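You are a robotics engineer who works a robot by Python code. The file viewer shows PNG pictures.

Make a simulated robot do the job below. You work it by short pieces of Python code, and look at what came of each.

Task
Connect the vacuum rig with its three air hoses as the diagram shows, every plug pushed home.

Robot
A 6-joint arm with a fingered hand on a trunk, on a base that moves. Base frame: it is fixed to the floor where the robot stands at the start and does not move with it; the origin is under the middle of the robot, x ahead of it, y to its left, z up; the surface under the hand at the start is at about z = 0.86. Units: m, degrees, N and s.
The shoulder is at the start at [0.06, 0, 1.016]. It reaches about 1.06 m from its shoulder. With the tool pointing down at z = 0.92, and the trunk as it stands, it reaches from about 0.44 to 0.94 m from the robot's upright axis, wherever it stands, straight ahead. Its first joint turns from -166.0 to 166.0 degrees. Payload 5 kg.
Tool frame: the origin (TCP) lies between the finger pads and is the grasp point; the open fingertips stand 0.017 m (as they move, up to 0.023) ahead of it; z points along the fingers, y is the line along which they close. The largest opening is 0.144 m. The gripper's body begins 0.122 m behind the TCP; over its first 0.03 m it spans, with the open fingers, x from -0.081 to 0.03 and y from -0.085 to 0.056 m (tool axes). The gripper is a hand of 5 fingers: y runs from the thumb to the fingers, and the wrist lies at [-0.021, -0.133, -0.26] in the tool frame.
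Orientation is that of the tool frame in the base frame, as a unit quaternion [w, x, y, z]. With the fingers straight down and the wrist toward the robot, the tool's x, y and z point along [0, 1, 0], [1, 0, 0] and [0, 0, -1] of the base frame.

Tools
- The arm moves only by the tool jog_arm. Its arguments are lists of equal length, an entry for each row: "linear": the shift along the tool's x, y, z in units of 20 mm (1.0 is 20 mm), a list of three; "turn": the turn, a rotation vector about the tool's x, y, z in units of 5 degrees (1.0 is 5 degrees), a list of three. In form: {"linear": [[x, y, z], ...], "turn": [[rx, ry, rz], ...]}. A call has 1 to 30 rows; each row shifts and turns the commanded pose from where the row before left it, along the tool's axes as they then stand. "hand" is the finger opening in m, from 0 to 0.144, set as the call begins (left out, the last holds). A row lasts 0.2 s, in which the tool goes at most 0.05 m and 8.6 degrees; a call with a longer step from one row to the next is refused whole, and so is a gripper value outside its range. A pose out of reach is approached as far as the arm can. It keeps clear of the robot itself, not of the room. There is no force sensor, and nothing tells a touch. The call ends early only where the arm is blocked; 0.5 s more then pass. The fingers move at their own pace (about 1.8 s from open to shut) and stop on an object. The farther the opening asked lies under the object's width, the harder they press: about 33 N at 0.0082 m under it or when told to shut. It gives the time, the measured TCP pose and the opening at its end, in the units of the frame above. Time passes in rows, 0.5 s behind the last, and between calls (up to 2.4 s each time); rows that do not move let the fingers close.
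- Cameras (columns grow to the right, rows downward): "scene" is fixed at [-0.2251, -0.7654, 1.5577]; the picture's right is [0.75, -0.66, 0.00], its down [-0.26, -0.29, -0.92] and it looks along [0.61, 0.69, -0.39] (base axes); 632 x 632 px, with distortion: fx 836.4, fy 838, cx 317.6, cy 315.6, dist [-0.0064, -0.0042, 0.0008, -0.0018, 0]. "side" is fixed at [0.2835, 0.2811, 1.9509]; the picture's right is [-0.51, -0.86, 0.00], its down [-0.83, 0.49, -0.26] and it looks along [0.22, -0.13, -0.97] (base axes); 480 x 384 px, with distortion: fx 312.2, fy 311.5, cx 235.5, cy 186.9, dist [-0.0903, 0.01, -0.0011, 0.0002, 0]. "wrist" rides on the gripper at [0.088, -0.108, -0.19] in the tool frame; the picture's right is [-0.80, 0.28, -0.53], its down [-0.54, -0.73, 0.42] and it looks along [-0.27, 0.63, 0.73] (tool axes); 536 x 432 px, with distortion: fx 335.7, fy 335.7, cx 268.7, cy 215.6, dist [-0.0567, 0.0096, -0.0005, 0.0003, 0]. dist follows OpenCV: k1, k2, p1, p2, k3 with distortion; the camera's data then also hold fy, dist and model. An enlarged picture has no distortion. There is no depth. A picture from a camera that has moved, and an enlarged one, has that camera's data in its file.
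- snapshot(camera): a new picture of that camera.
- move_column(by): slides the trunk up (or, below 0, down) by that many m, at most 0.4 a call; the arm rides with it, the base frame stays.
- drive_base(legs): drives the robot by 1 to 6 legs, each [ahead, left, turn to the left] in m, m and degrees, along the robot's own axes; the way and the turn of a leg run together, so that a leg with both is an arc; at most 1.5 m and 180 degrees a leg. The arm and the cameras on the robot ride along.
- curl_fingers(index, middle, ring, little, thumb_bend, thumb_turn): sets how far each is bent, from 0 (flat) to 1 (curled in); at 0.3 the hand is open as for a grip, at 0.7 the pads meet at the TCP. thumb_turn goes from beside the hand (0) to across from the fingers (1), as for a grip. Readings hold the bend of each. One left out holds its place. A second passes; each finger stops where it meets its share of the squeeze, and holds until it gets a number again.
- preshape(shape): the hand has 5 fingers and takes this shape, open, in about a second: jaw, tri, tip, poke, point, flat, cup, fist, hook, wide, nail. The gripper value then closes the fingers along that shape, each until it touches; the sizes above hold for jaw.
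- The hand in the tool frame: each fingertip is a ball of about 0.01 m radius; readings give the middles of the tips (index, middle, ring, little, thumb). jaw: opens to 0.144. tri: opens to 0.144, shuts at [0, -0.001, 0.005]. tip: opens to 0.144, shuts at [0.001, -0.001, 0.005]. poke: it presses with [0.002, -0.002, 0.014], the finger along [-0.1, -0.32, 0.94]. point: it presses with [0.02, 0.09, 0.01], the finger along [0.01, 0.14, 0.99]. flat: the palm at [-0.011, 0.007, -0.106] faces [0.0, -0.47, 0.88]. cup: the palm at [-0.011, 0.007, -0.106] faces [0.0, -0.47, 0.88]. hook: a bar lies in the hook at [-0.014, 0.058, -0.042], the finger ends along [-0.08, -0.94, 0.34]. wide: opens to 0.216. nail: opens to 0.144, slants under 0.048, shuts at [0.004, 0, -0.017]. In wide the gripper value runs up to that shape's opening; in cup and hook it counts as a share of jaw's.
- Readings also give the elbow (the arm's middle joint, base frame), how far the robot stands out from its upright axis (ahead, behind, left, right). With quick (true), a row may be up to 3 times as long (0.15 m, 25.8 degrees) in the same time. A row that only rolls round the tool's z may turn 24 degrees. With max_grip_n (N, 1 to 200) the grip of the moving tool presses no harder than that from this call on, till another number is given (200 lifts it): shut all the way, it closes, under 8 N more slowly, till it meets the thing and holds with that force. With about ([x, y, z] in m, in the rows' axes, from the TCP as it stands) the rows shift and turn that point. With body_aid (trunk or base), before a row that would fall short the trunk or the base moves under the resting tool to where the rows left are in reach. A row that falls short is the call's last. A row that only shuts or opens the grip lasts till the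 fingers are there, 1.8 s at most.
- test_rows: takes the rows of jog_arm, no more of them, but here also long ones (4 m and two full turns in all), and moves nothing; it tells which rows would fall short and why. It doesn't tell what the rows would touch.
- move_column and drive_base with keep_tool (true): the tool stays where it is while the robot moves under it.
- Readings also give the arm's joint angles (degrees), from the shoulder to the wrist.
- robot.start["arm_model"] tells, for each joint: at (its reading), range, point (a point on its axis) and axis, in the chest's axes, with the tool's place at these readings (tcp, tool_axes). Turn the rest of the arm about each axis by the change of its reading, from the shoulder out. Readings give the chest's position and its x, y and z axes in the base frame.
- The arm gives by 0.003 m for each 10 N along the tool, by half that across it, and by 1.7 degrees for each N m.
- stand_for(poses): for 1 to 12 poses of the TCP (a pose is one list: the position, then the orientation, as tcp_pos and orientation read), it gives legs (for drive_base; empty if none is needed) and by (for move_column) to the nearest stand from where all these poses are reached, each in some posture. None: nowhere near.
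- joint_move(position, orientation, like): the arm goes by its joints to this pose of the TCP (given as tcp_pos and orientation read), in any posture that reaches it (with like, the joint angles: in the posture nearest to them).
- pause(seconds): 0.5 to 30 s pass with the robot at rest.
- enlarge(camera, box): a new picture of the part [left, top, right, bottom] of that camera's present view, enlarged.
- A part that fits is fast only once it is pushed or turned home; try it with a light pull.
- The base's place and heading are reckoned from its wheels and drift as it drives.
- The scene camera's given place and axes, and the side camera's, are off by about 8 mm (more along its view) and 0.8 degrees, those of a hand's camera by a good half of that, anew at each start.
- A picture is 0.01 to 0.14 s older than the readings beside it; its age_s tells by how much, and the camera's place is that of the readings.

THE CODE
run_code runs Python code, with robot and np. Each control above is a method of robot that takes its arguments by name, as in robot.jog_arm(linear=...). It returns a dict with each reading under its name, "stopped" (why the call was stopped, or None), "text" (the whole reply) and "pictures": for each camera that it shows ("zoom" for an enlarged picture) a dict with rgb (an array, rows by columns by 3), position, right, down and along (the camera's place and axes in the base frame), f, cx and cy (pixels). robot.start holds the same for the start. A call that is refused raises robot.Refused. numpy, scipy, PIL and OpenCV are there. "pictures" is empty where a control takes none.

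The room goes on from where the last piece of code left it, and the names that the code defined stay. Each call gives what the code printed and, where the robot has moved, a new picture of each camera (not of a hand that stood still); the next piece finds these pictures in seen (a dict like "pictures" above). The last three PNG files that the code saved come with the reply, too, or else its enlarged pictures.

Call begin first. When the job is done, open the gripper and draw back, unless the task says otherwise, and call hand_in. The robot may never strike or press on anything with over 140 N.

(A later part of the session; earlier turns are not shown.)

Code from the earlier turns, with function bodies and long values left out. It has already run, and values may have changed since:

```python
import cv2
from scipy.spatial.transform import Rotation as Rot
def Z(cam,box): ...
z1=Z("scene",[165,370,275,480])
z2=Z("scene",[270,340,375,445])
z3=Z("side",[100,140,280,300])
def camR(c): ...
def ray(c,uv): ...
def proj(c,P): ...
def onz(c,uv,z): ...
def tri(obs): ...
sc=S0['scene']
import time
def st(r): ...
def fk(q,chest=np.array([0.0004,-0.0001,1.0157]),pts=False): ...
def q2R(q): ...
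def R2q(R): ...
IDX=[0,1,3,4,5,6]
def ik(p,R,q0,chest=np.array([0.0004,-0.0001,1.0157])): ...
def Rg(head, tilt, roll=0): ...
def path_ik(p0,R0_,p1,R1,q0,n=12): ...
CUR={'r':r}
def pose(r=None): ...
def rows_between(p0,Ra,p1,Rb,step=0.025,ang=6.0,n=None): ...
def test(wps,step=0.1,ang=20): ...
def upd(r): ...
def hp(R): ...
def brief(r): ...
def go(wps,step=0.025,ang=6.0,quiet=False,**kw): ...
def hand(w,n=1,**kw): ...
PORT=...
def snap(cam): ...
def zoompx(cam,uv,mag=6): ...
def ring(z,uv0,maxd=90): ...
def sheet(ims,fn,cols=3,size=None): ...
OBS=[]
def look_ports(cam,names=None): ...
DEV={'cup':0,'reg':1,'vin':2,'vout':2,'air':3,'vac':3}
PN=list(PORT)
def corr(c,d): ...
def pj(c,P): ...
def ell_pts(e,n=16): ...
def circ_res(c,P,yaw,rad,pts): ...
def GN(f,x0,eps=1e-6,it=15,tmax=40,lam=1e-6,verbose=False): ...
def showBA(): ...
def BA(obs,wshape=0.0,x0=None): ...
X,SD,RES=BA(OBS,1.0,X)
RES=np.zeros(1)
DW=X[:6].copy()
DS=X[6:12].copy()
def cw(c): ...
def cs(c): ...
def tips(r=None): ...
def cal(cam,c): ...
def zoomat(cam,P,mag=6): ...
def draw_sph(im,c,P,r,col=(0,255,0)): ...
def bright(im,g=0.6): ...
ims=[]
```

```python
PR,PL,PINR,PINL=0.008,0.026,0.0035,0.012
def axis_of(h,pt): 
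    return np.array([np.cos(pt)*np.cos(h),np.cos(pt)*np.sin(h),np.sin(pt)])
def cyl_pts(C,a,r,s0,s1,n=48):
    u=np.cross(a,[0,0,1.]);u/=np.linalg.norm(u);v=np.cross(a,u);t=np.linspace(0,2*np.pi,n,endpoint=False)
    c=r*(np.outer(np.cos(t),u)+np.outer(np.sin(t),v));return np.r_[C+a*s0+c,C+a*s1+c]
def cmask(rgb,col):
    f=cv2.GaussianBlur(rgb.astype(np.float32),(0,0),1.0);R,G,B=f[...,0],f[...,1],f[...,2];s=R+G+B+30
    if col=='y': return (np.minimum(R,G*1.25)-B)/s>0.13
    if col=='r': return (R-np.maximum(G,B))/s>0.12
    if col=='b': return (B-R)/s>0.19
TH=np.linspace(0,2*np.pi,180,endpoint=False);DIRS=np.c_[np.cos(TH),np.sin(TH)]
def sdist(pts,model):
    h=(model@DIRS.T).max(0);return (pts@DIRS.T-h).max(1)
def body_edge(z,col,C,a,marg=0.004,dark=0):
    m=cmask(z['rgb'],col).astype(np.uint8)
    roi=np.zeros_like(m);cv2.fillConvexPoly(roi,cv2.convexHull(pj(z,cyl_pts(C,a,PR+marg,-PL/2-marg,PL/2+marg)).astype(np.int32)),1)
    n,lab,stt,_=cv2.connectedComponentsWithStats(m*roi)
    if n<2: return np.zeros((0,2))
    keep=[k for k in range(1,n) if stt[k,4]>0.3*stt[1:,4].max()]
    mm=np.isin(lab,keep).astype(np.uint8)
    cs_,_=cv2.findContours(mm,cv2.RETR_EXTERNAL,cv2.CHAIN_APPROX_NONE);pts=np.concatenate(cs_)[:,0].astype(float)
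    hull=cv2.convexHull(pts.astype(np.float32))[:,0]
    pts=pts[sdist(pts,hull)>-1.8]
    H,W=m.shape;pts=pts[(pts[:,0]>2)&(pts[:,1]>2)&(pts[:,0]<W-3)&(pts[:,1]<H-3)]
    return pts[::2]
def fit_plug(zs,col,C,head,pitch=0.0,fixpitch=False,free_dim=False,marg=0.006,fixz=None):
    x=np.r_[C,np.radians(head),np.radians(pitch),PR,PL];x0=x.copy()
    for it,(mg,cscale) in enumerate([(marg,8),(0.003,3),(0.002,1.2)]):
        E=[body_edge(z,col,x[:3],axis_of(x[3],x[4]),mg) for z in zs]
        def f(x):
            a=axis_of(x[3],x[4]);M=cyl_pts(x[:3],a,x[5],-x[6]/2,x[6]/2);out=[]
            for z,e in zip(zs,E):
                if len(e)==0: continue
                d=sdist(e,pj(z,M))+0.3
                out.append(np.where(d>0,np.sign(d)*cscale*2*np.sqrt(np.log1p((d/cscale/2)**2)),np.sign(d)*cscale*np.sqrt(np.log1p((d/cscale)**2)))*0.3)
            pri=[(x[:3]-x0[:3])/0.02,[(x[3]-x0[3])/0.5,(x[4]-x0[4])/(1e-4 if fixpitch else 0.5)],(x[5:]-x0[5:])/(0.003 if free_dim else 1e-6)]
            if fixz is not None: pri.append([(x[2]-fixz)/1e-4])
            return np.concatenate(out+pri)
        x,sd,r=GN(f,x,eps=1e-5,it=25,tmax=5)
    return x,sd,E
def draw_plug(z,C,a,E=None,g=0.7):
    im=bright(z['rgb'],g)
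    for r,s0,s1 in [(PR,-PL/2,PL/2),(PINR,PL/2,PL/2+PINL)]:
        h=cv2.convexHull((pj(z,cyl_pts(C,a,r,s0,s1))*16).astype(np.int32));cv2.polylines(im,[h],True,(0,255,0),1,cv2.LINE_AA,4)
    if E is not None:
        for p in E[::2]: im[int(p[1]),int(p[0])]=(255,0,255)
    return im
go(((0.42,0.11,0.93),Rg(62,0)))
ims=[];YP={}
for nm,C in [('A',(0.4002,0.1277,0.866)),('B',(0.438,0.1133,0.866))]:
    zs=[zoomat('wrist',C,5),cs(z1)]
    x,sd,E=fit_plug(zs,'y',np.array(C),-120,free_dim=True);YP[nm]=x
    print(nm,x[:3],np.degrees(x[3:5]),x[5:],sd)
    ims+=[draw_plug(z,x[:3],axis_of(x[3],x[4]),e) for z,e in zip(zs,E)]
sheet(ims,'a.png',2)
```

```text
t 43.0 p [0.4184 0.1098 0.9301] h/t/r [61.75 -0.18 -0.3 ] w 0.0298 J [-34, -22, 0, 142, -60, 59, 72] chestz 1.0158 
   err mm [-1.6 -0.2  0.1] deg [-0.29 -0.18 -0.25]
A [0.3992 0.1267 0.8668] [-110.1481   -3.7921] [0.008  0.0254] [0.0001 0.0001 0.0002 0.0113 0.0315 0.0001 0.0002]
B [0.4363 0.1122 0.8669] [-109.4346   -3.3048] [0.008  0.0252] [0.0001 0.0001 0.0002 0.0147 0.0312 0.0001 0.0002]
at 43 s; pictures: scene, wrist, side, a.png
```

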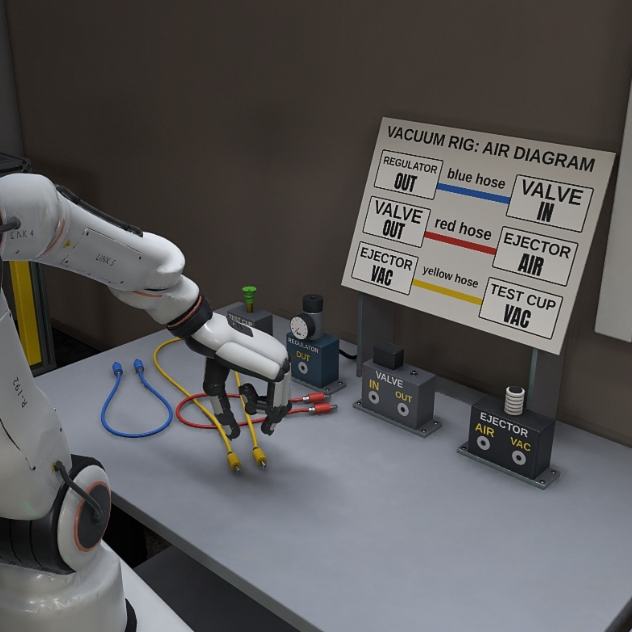

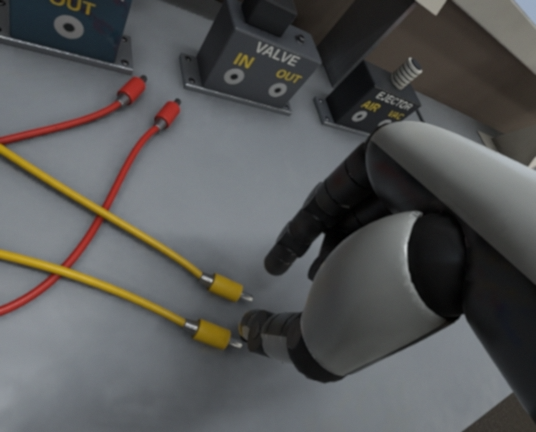

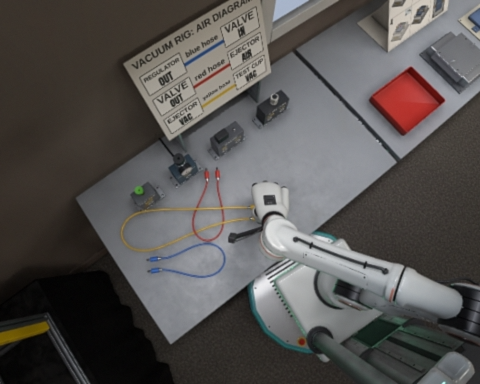

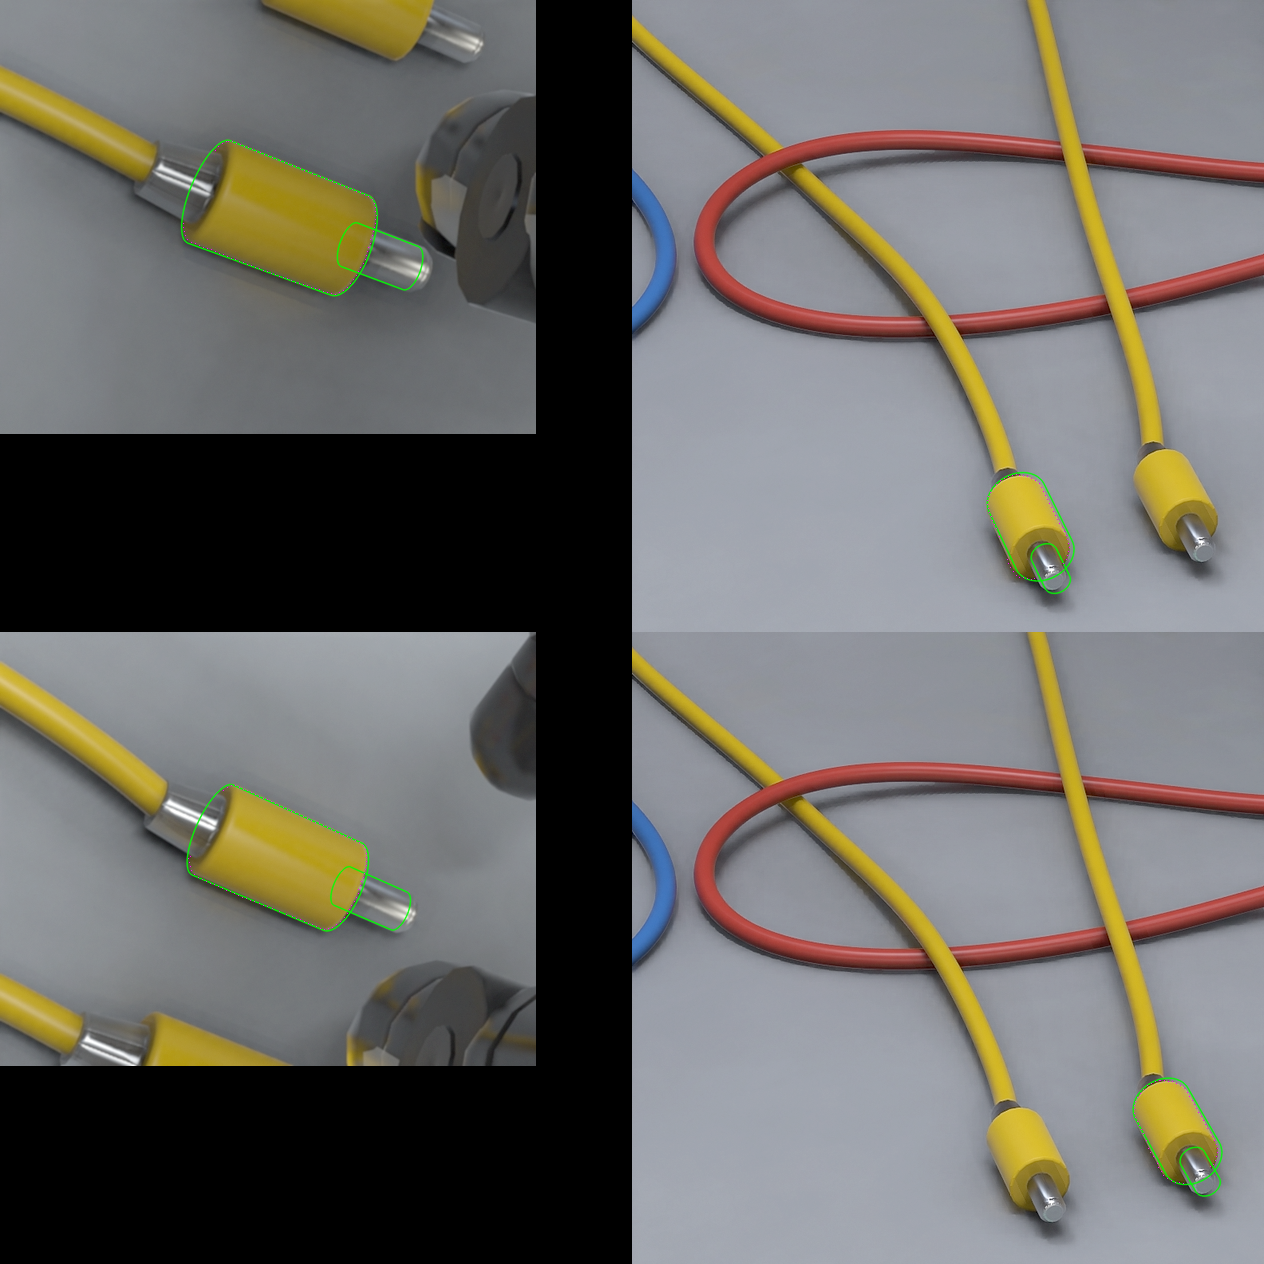

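```python
PL=0.025;PINL=0.0135
_GN=GN
def GNp(f,x0,**k):
    return _GN(lambda x:np.r_[f(x),(x[14:30:3].mean()-0.8962)/0.0001,(x[14:30:3]-x[14:30:3].mean())/0.0001,(x[30:34]-np.radians(6.87))/0.001],x0,**k)
GN=GNp;X,SD,RES=BA(OBS,1.0,X);GN=_GN
RES=np.zeros(1);showBA()
for i,n in enumerate(PN):PORT[n]=X[12+3*i:15+3*i].copy()
DW=X[:6].copy();DS=X[6:12].copy()
p,R=pose()
z=zoomat('scene',p+[0,0,0.03],5);im=bright(z['rgb'])
for xt,col in [(-0.069,(0,255,0))]:
    for zt in np.arange(-0.07,-0.019,0.01):
        a=pj(z,[p+R@[xt,0.0,zt],p+R@[xt,0.06,zt]]);cv2.line(im,tuple(a[0].astype(int).tolist()),tuple(a[1].astype(int).tolist()),col,1);cv2.putText(im,'%.2f'%zt,tuple(a[1].astype(int).tolist()),0,0.5,col,1)
sheet([im],'a.png',1)
rng=np.random.default_rng(0)
def all_ik(p,R,n=25):
    sols=[];t0=time.time()
    for k in range(n):
        q0=np.array([rng.uniform(-40,10),rng.uniform(-10,30),0,rng.uniform(90,130),rng.uniform(-170,170),rng.uniform(-150,150),rng.uniform(-170,170)])
        def f(x):
            q=np.zeros(7);q[IDX]=x;pp,RR=fk(q);return np.r_[pp-p,0.3*Rot.from_matrix(RR@R.T).as_rotvec()]
        x,_,r=GN(f,q0[IDX],eps=1e-4,it=40,tmax=1,lam=1e-2)
        if r@r<1e-7:
            q=np.zeros(7);q[IDX]=(x+180)%360-180
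            if not any(np.abs(q-s).max()<2 for s in sols):sols.append(q)
        if time.time()-t0>10:break
    return sols
for nm,p,h in [('A',(0.399,0.127,0.872),-110),('vac',(0.67,-0.172,0.9),7),('cup',(0.6,0.413,0.9),7)]:
    for s in all_ik(np.array(p),Rg(h,22)):print(nm,s.round(0))
```

```text
cost 33.69663763799795
wrist [-2.4402 -0.3865 -0.5872] [-0.36    0.1664  0.0813] [0.6452 0.6867 0.6235] [0.0946 0.0936 0.0987]
scene [-0.8107 -2.9461 12.2474] [0.028  0.0937 0.7241] [5.872  7.5706 3.7025]
cup [0.6258 0.4169 0.8962] [0.7137 0.6595 0.1341]
reg [0.6449 0.2578 0.8962] [0.5672 0.5652 0.1315]
vin [0.6639 0.0991 0.8962] [0.5077 0.5123 0.129 ]
vout [0.671  0.0396 0.8962] [0.5107 0.5011 0.1285]
air [ 0.6888 -0.1093  0.8962] [0.5992 0.5792 0.1266]
vac [ 0.6959 -0.1689  0.8962] [0.658  0.635  0.1294]
yaw [6.8694 6.8704 6.873  6.8688] [0.0571 0.057  0.0564 0.0566] rad [ 0.011  -0.0001 -0.0003]
[0.]
[[ 0.04 -0.04  0.24  0.05  0.    0.02]
 [-0.03 -0.09  0.08 -0.05  0.01 -0.01]
 [ 0.24 -0.09  0.2  -0.06 -0.13  0.02]
 [-0.16  0.13 -0.09  0.07  0.1   0.02]
 [ 0.02 -0.19  0.07 -0.08 -0.02 -0.03]
 [ 0.26  0.05 -0.23  0.04 -0.15 -0.05]
 [-0.08  0.25  0.15  0.14  0.02  0.01]
 [-0.29 -0.21 -0.21 -0.11  0.11 -0.09]
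 [ 0.14 -0.11  0.16 -0.02 -0.04  0.03]
 [-0.05  0.19 -0.05  0.05  0.05  0.07]
 [-0.12  0.1  -0.32 -0.04  0.06  0.02]]
A [ -21.   25.    0.  101. -132. -116.   84.]
A [159. -38.   0. -78. 141. 133. 178.]
A [ -21.   25.    0.  101.  -29.  116. -173.]
A [ 159.  -38.    0.  -78.   59. -133.   97.]
vac [  6.  15.   0. 112. 134. -44. -42.]
vac [  6.  15.   0. 112. -69.  44. 115.]
vac [-174.  -28.    0.  -88.  -34.  -52.  -53.]
cup [-53.  44.   0.  67. -72. 105. 119.]
cup [ -53.   44.    0.   67.  173. -105.    5.]
at 43 s; pictures: a.png
```

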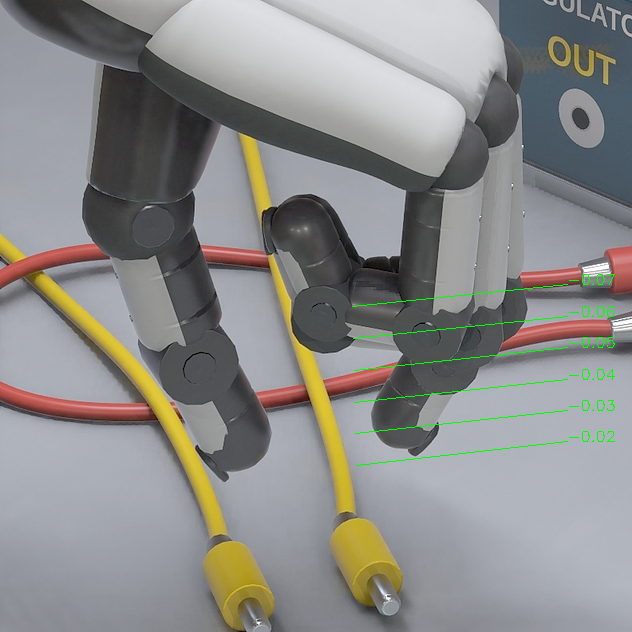

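```python
def goto(p,R,tol=0.0005,atol=0.3,n=3,**kw):
    p=np.array(p,float);go((p,R),quiet=True,**kw)
    for k in range(n):
        pm,Rm=pose();e=np.linalg.norm(pm-p);ea=np.degrees(Rot.from_matrix(Rm@R.T).magnitude())
        if CUR['r']['stopped'] or (e<tol and ea<atol) or e>0.006: break
        go((p,R),quiet=True)
    pm,Rm=pose();brief(CUR['r']);print('   err mm',((pm-p)*1000).round(1),'deg',np.degrees(Rot.from_matrix(Rm@R.T).as_rotvec()).round(2),'iters',k)
def look(P=None,mw=4,ms=6,fn='a.png',extra=None):
    P=pose()[0] if P is None else P
    zs=[zoomat('wrist',P,mw),zoomat('scene',P,ms)]
    sheet([bright(z['rgb'],0.7) for z in zs],fn,2);return zs
PC=np.array([0.0003,-0.0012,0.0045])  # pinch centre in the tool frame
CA=np.array([0.3992,0.1267,0.868]);R=Rg(70,-15)
print(test([(CA+[0,0,0.03],R),(CA+[0,0,0.005],R),(CA+[0,0,0.06],R),((0.52,-0.08,0.92),Rg(125,-15)),((0.52,-0.08,0.877),Rg(125,-15))]))
hand(0.023)
goto(CA+[0,0,0.028]-R@PC,R)
zs=look()
x,sd,E=fit_plug(zs,'y',CA,-110,fixpitch=True);print(x[:3],np.degrees(x[3:5]),tips()[[0,4]])
sheet([draw_plug(z,x[:3],axis_of(x[3],x[4]),e) for z,e in zip(zs,E)],'a.png',2)
```

```text
every row is in reach
fingertips at the last pose, as now bent (base frame): [[0.541, -0.065, 0.869], [0.514, -0.077, 0.943], [0.521, -0.096, 0.959], [0.528, -0.108, 0.973], [0.499, -0.095, 0.871]]
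t 44.5 p [0.4186 0.1103 0.9298] h/t/r [62.01 -0.35  0.08] w 0.0202 J [-34, -22, 0, 142, -59, 59, 72] chestz 1.0158 
   tips [-0.0001, 0.0215, 0.0056] [-0.0002, -0.0231, 0.0054] [0.63, 0.93, 0.95, 0.96, 0.64, 1.0]
t 47.4 p [0.4002 0.1268 0.8998] h/t/r [ 70.5  -15.37   0.16] w 0.0202 J [-43, -12, 0, 139, -67, 68, 67] chestz 1.0158 
   err mm [-0.4 -0.3 -0.6] deg [-0.29  0.28  0.5 ] iters 2
[0.4    0.1278 0.8677] [-114.3589   -0.    ] [[0.4199 0.1181 0.8944]
 [0.3779 0.133  0.8947]]
at 47 s; pictures: scene, wrist, side, a.png
```

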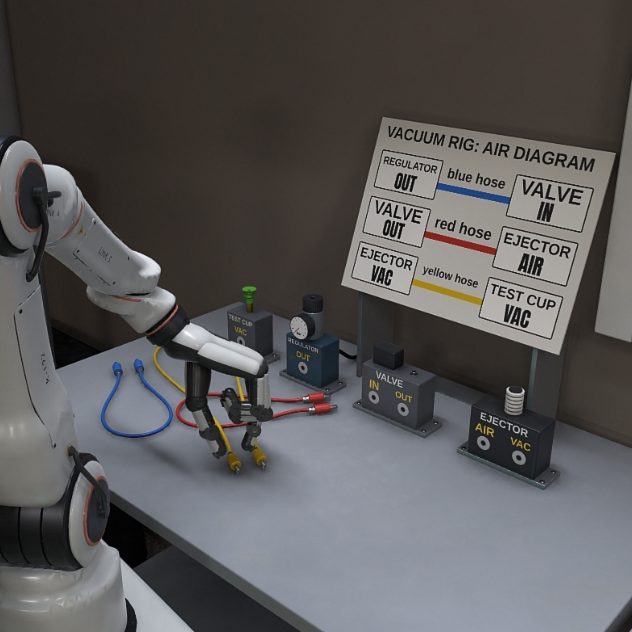

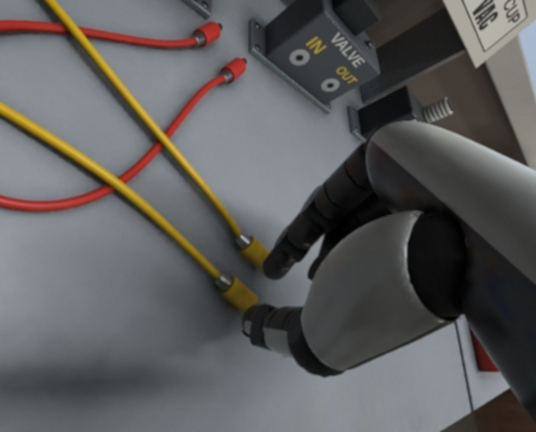

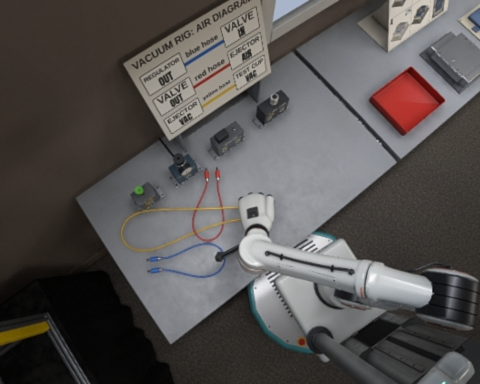

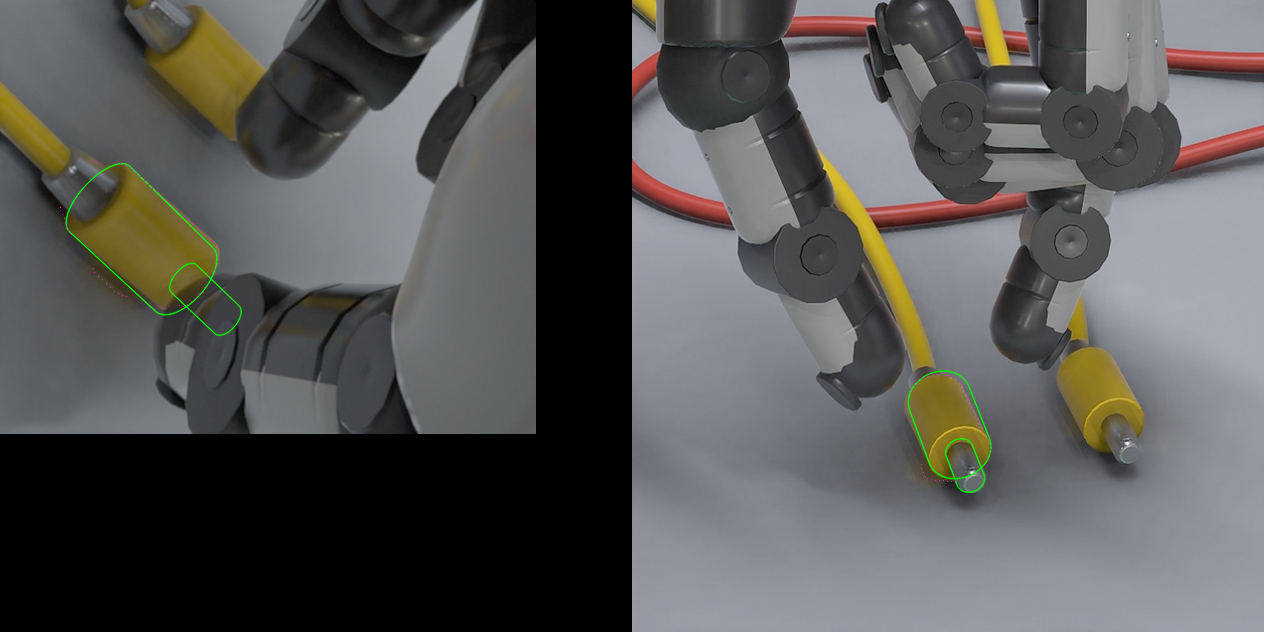

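```python
def cmask(rgb,col):
    f=cv2.GaussianBlur(rgb.astype(np.float32),(0,0),1.0);R,G,B=f[...,0],f[...,1],f[...,2];s=R+G+B+30
    if col=='y': v=(np.minimum(R,G*1.25)-B)/s;t=0.19
    if col=='r': v=(R-np.maximum(G,B))/s;t=0.16
    if col=='b': v=(B-R)/s;t=0.22
    return v>t
R=Rg(70,-15)
go((CA+[0,0,0.012]-R@PC,R),step=0.008)
go((CA+[0,0,0.0045]-R@PC,R),step=0.004)
print(tips()[[0,4]],CUR['r']['fingertips'])
zs=look()
```

```text
t 48.3 p [0.4009 0.1279 0.8862] h/t/r [ 69.9  -14.98  -0.18] w 0.0202 J [-43, -11, 0, 140, -67, 66, 71] chestz 1.0158 
   err mm [0.3 0.8 1.8] deg [-0.05 -0.18 -0.1 ]
t 49.4 p [0.3992 0.1269 0.8788] h/t/r [ 69.89 -14.92  -0.09] w 0.0217 J [-43, -10, 0, 140, -68, 65, 72] chestz 1.0156 
   err mm [-1.4 -0.2  1.9] deg [ 0.05 -0.11 -0.11]
[[0.4189 0.1181 0.8734]
 [0.3771 0.1323 0.8754]] [[-0.0001, 0.0215, 0.0056], [-0.0119, -0.0054, -0.066], [-0.0356, -0.0096, -0.0786], [-0.0524, -0.0123, -0.0881], [-0.0016, -0.0226, 0.0039]]
at 49 s; pictures: scene, wrist, side, a.png
```

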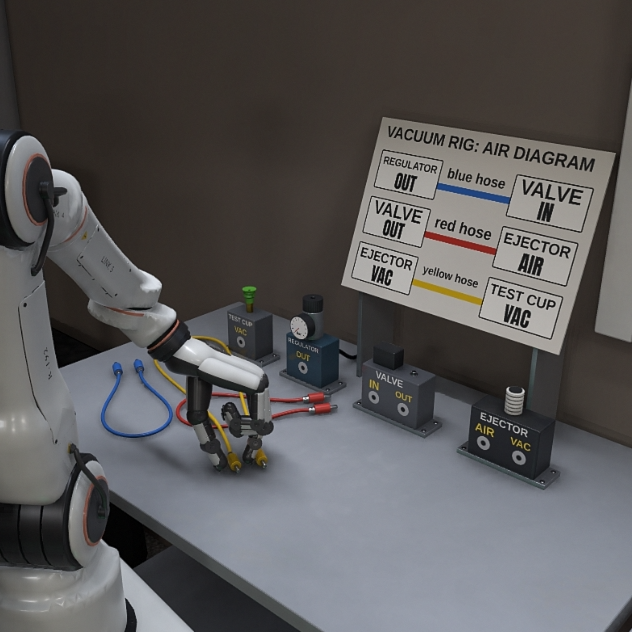

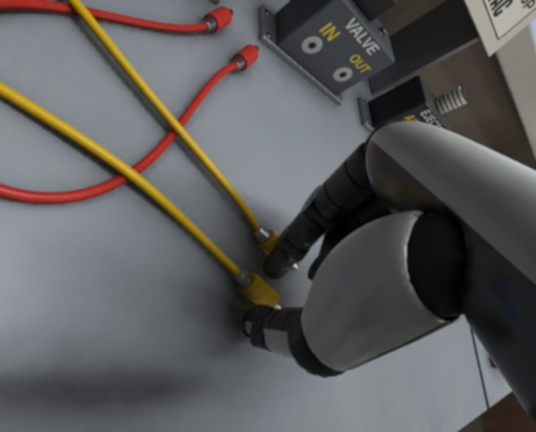

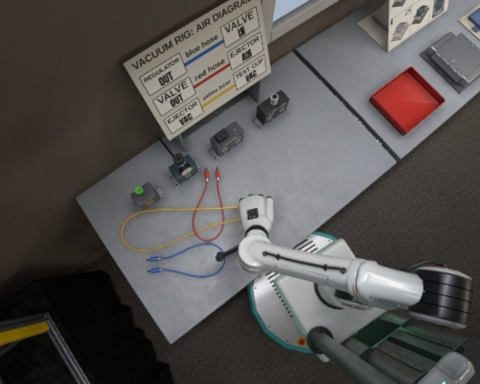

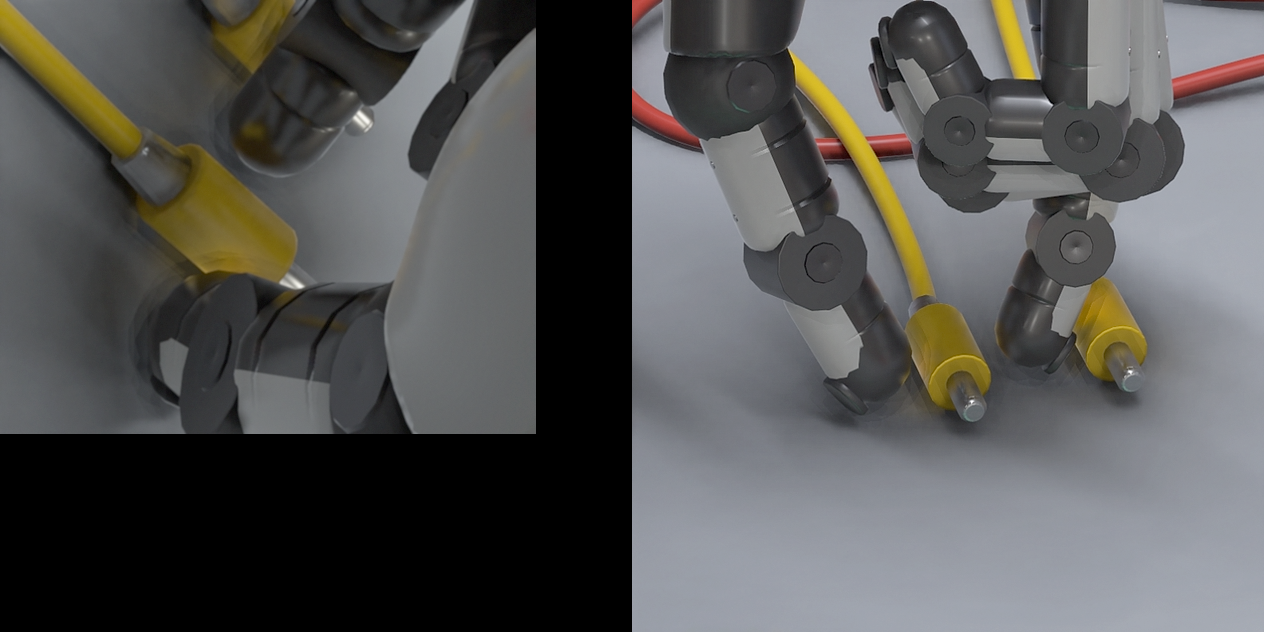

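```python
go((CA+[0,0,0.0042]-R@PC,R),step=0.002)
print(tips()[[0,4]],CUR['r']['fingertips'])
hand(0.0,n=3,max_grip_n=15)
print(tips()[[0,4]])
zs=look()
```

```text
t 50.2 p [0.4016 0.1275 0.8773] h/t/r [ 69.8  -14.93  -0.1 ] w 0.0246 J [-43, -10, 0, 140, -68, 65, 72] chestz 1.0156 
   err mm [1.  0.4 0.7] deg [ 0.03 -0.12 -0.2 ]
[[0.4219 0.1204 0.8729]
 [0.3782 0.1329 0.8739]] [[0.0015, 0.0215, 0.0042], [-0.0119, -0.0054, -0.066], [-0.0356, -0.0096, -0.0786], [-0.0524, -0.0123, -0.0881], [-0.002, -0.0238, 0.004]]
t 51.3 p [0.4048 0.1278 0.8792] h/t/r [ 69.86 -15.25  -0.57] w 0.0082 J [-43, -9, 0, 140, -68, 65, 73] chestz 1.0155 
   tips [0.0007, 0.0157, 0.0063] [-0.0007, -0.0141, 0.0038] [0.65, 0.94, 0.96, 0.97, 0.67, 1.0]
[[0.4193 0.1215 0.8731]
 [0.391  0.1311 0.8756]]
at 52 s; pictures: scene, wrist, side, a.png
```

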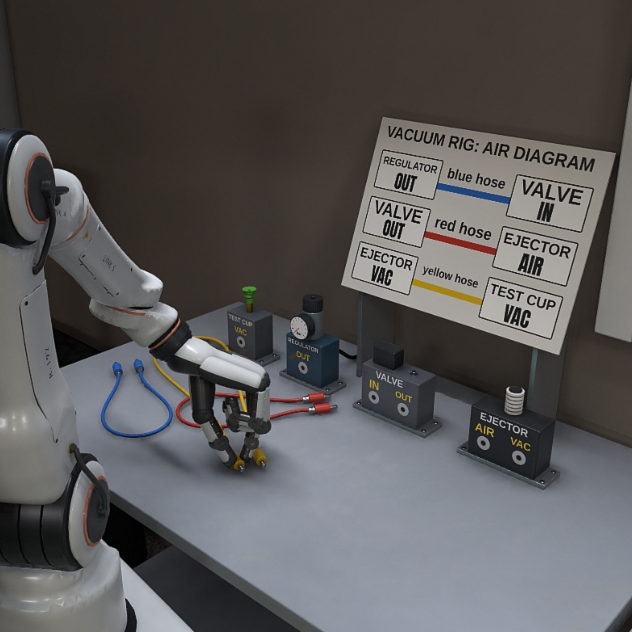

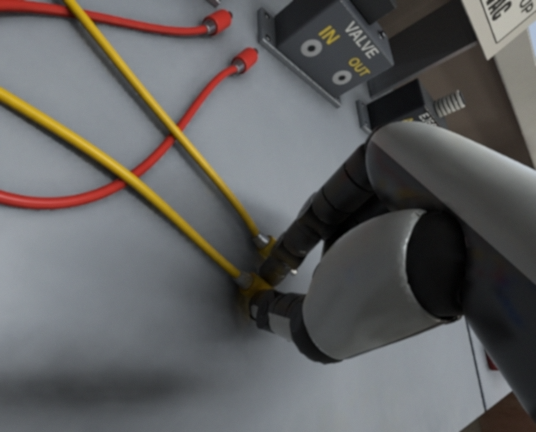

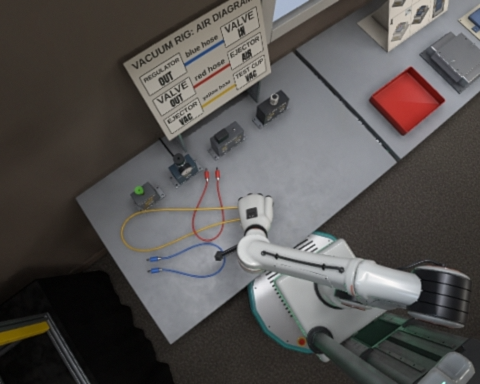

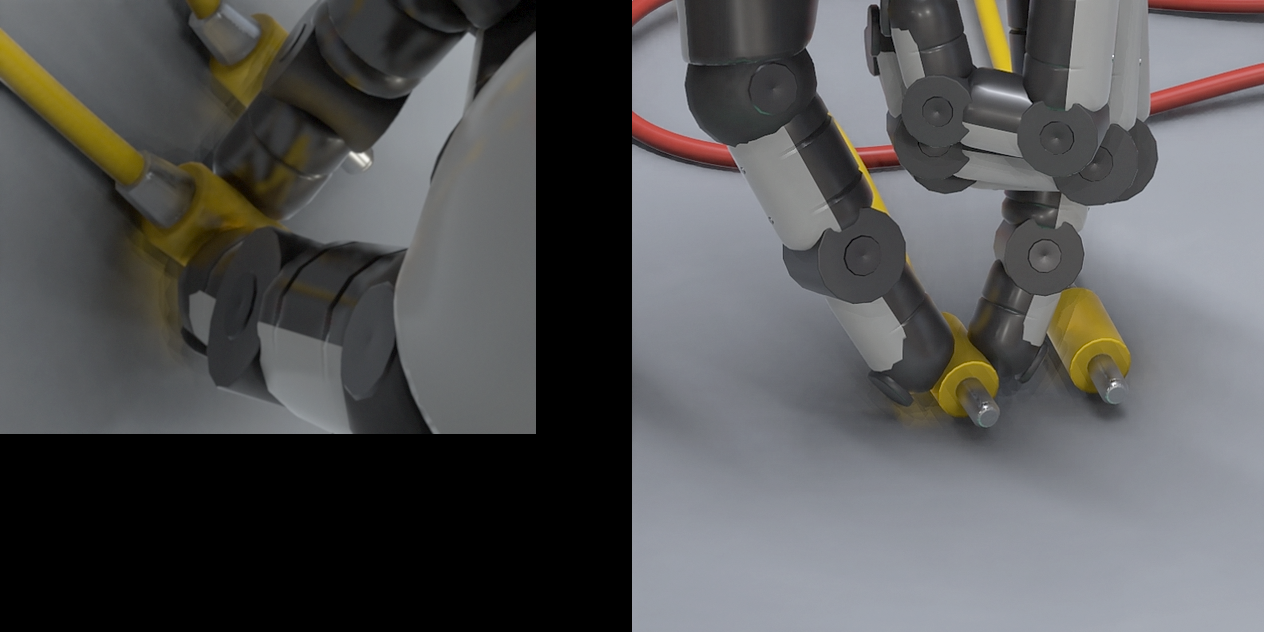

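```python
p,R=pose()
go((p+[0,0,0.022],R),step=0.005)
print(CUR['r']['fingertips'])
zs=look()
```

```text
t 53.2 p [0.4015 0.1268 0.8961] h/t/r [ 69.92 -15.14   0.21] w 0.0001 J [-43, -12, 0, 139, -67, 67, 68] chestz 1.0154 
   err mm [-3.3 -1.  -5.1] deg [0.37 0.69 0.06]
[[0.0024, 0.009, 0.0062], [-0.0126, -0.0059, -0.0668], [-0.0351, -0.0103, -0.079], [-0.0525, -0.0113, -0.0884], [0.0001, -0.0099, 0.005]]
at 53 s; pictures: scene, wrist, side, a.png
```

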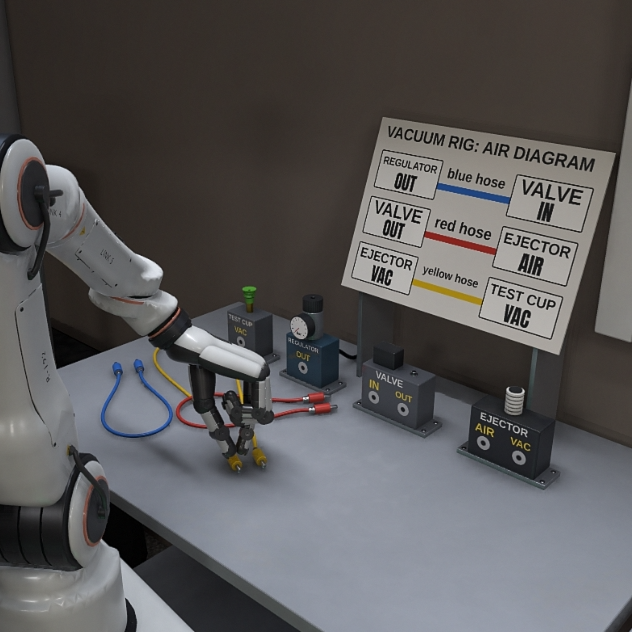

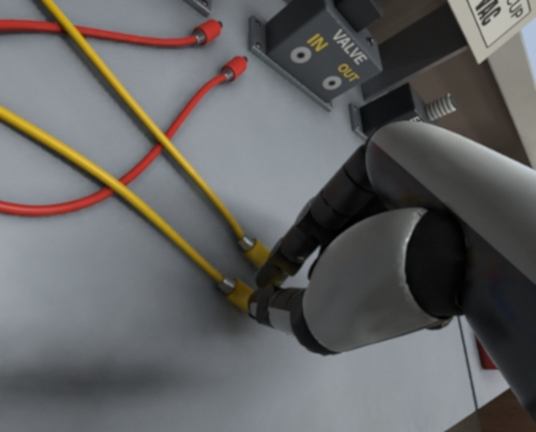

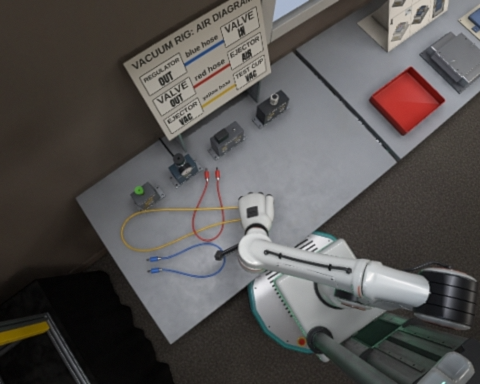

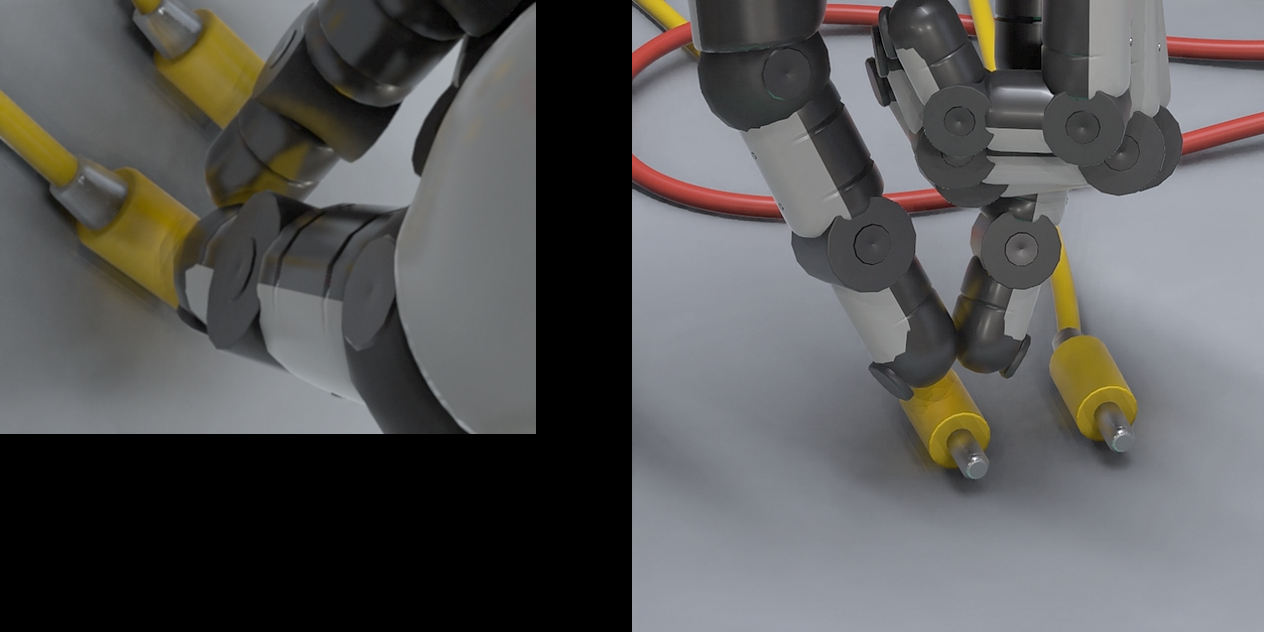

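```python
hand(0.03)
go(((0.44,0.03,0.95),Rg(50,0)))
upd(robot.preshape(shape='nail'))
ims=[]
for w in (0.046,0.028,0.016):
    hand(w,n=3)
    p,R=pose()
    z=zoomat('scene',p+[0,0,0.03],6);im=bright(z['rgb'])
    for P in tips()[[0,4]]:draw_sph(im,z,P,0.01)
    for zt in np.arange(-0.04,0.001,0.01):
        a=pj(z,[p+R@[0.004,-0.07,zt],p+R@[0.004,0.07,zt]]);cv2.line(im,tuple(a[0].astype(int).tolist()),tuple(a[1].astype(int).tolist()),(255,255,0),1)
    for yt in np.arange(-0.06,0.061,0.02):
        a=pj(z,[p+R@[0.004,yt,-0.04],p+R@[0.004,yt,0]]);cv2.line(im,tuple(a[0].astype(int).tolist()),tuple(a[1].astype(int).tolist()),(255,255,0),1)
    ims.append(im)
z=zoomat('wrist',p+R@[0,0,-0.017],3);ims.append(bright(z['rgb']))
sheet(ims,'a.png',2)
```

```text
t 54.4 p [0.401  0.1267 0.8958] h/t/r [ 69.92 -15.14   0.21] w 0.0283 J [-43, -12, 0, 139, -67, 67, 68] chestz 1.0155 
   tips [0.0002, 0.0243, 0.0066] [0.0002, -0.0257, 0.0036] [0.61, 0.93, 0.95, 0.96, 0.62, 1.0]
t 55.9 p [0.439  0.0298 0.9503] h/t/r [50.05  0.26  0.01] w 0.0286 J [-20, -24, 0, 140, -58, 60, 67] chestz 1.0154 
   err mm [-1.  -0.2  0.3] deg [ 0.2  -0.16  0.05]
t 59.3 p [0.4389 0.03   0.9501] h/t/r [50.16  0.06 -0.15] w 0.0439 J [-21, -24, 0, 140, -58, 61, 68] chestz 1.0155 
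   tips [0.002, 0.0334, -0.0162] [0.0032, -0.0343, -0.0178] [0.67, 0.93, 0.95, 0.96, 0.48, 1.0]
t 61.0 p [0.4389 0.03   0.9502] h/t/r [50.16  0.06 -0.15] w 0.0267 J [-21, -24, 0, 140, -58, 61, 68] chestz 1.0155 
   tips [0.0042, 0.0232, -0.0165] [0.003, -0.0246, -0.0177] [0.71, 0.93, 0.95, 0.96, 0.48, 1.0]
t 62.4 p [0.4389 0.03   0.9501] h/t/r [50.16  0.06 -0.15] w 0.0156 J [-21, -24, 0, 140, -58, 61, 68] chestz 1.0155 
   tips [0.0045, 0.0187, -0.0164] [0.0033, -0.0191, -0.0177] [0.73, 0.93, 0.95, 0.96, 0.51, 1.0]
at 62 s; pictures: scene, wrist, side, a.png
```

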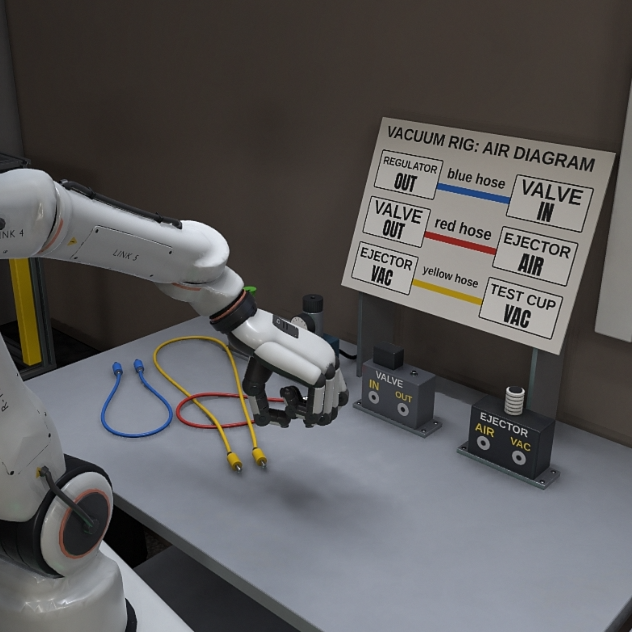

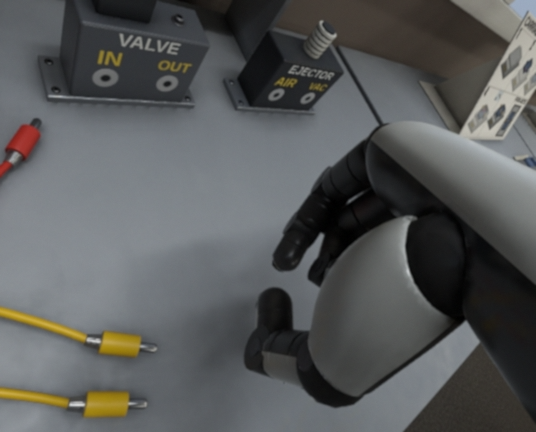

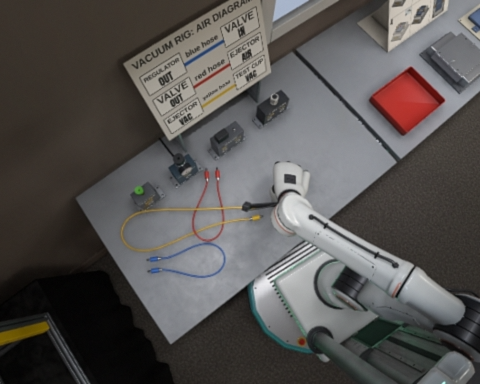

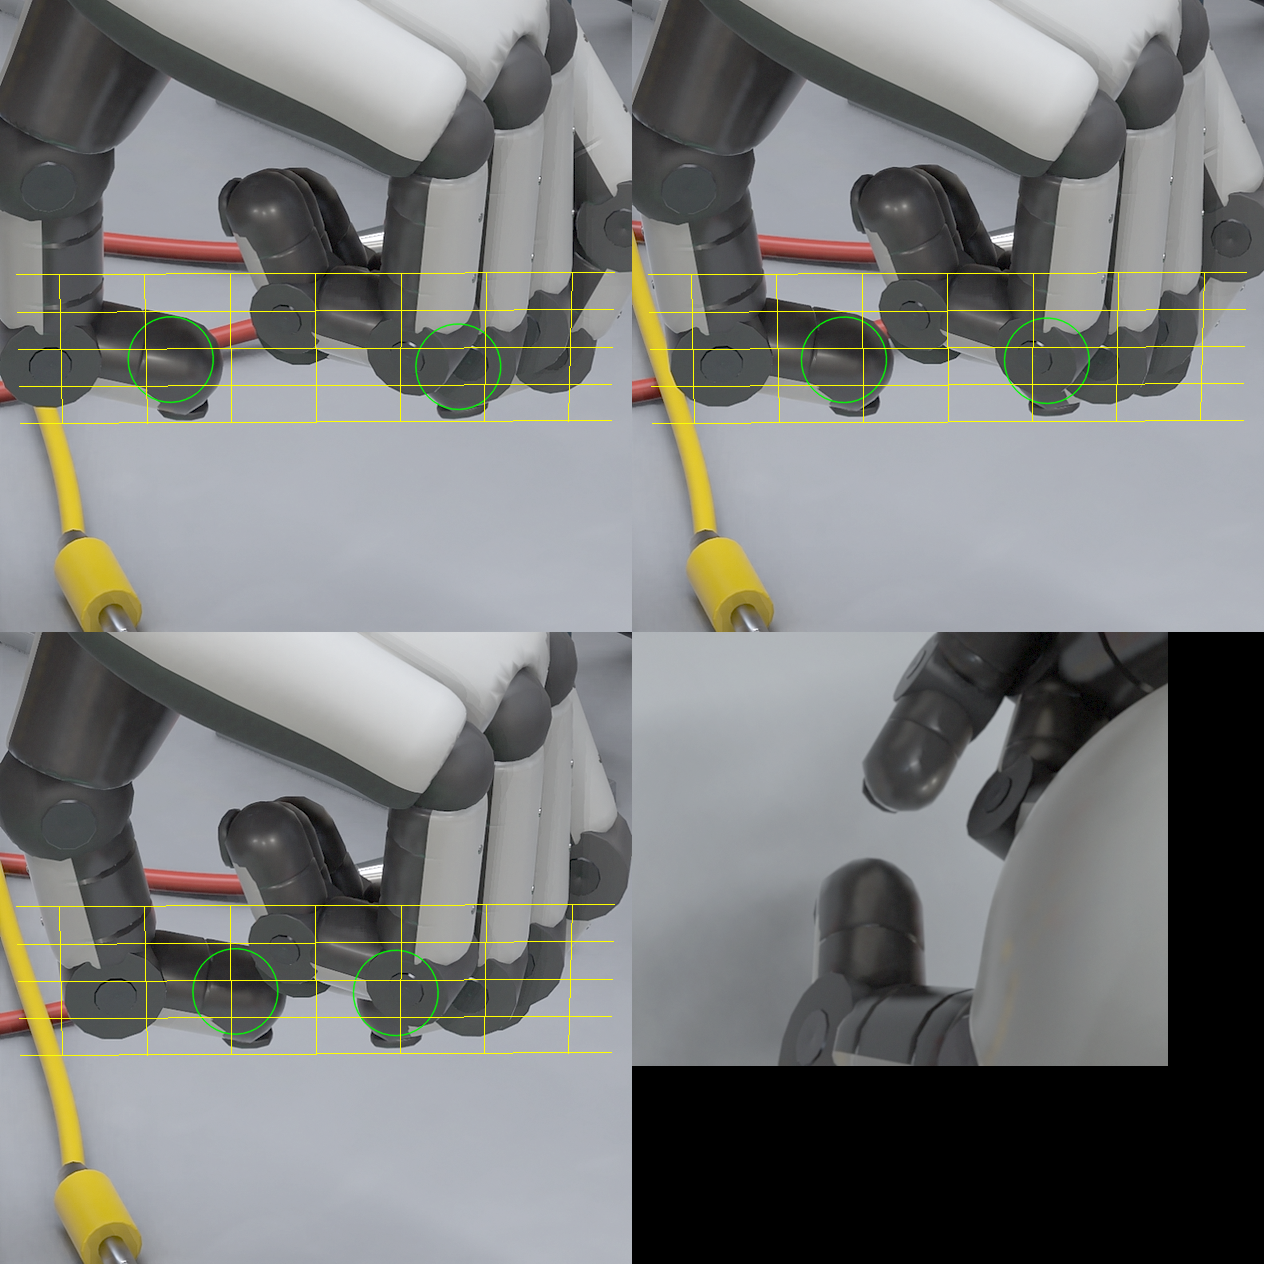

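```python
def measure(col,C,head,cams=('wrist','scene'),fn='a.png',**kw):
    zs=[zoomat(c,C,5 if c=='wrist' else 6) for c in cams]
    x,sd,E=fit_plug(zs,col,np.array(C,float),head,**kw)
    print(col,'C',x[:3],'head,pitch',np.degrees(x[3:5]).round(1),'n',[len(e) for e in E])
    ims=[draw_plug(z,x[:3],axis_of(x[3],x[4]),e) for z,e in zip(zs,E)]
    if fn: sheet(ims,fn,2)
    return x
xa=measure('y',(0.401,0.128,0.868),-105,fixpitch=True,fn='a.png')
xb=measure('y',(0.440,0.112,0.868),-108,fixpitch=True,fn='b.png')
```

```text
y C [0.3997 0.1281 0.8672] head,pitch [-107.2   -0. ] n [274, 101]
y C [0.4357 0.1135 0.8673] head,pitch [-112.1   -0. ] n [245, 108]
at 62 s; pictures: a.png, b.png
```

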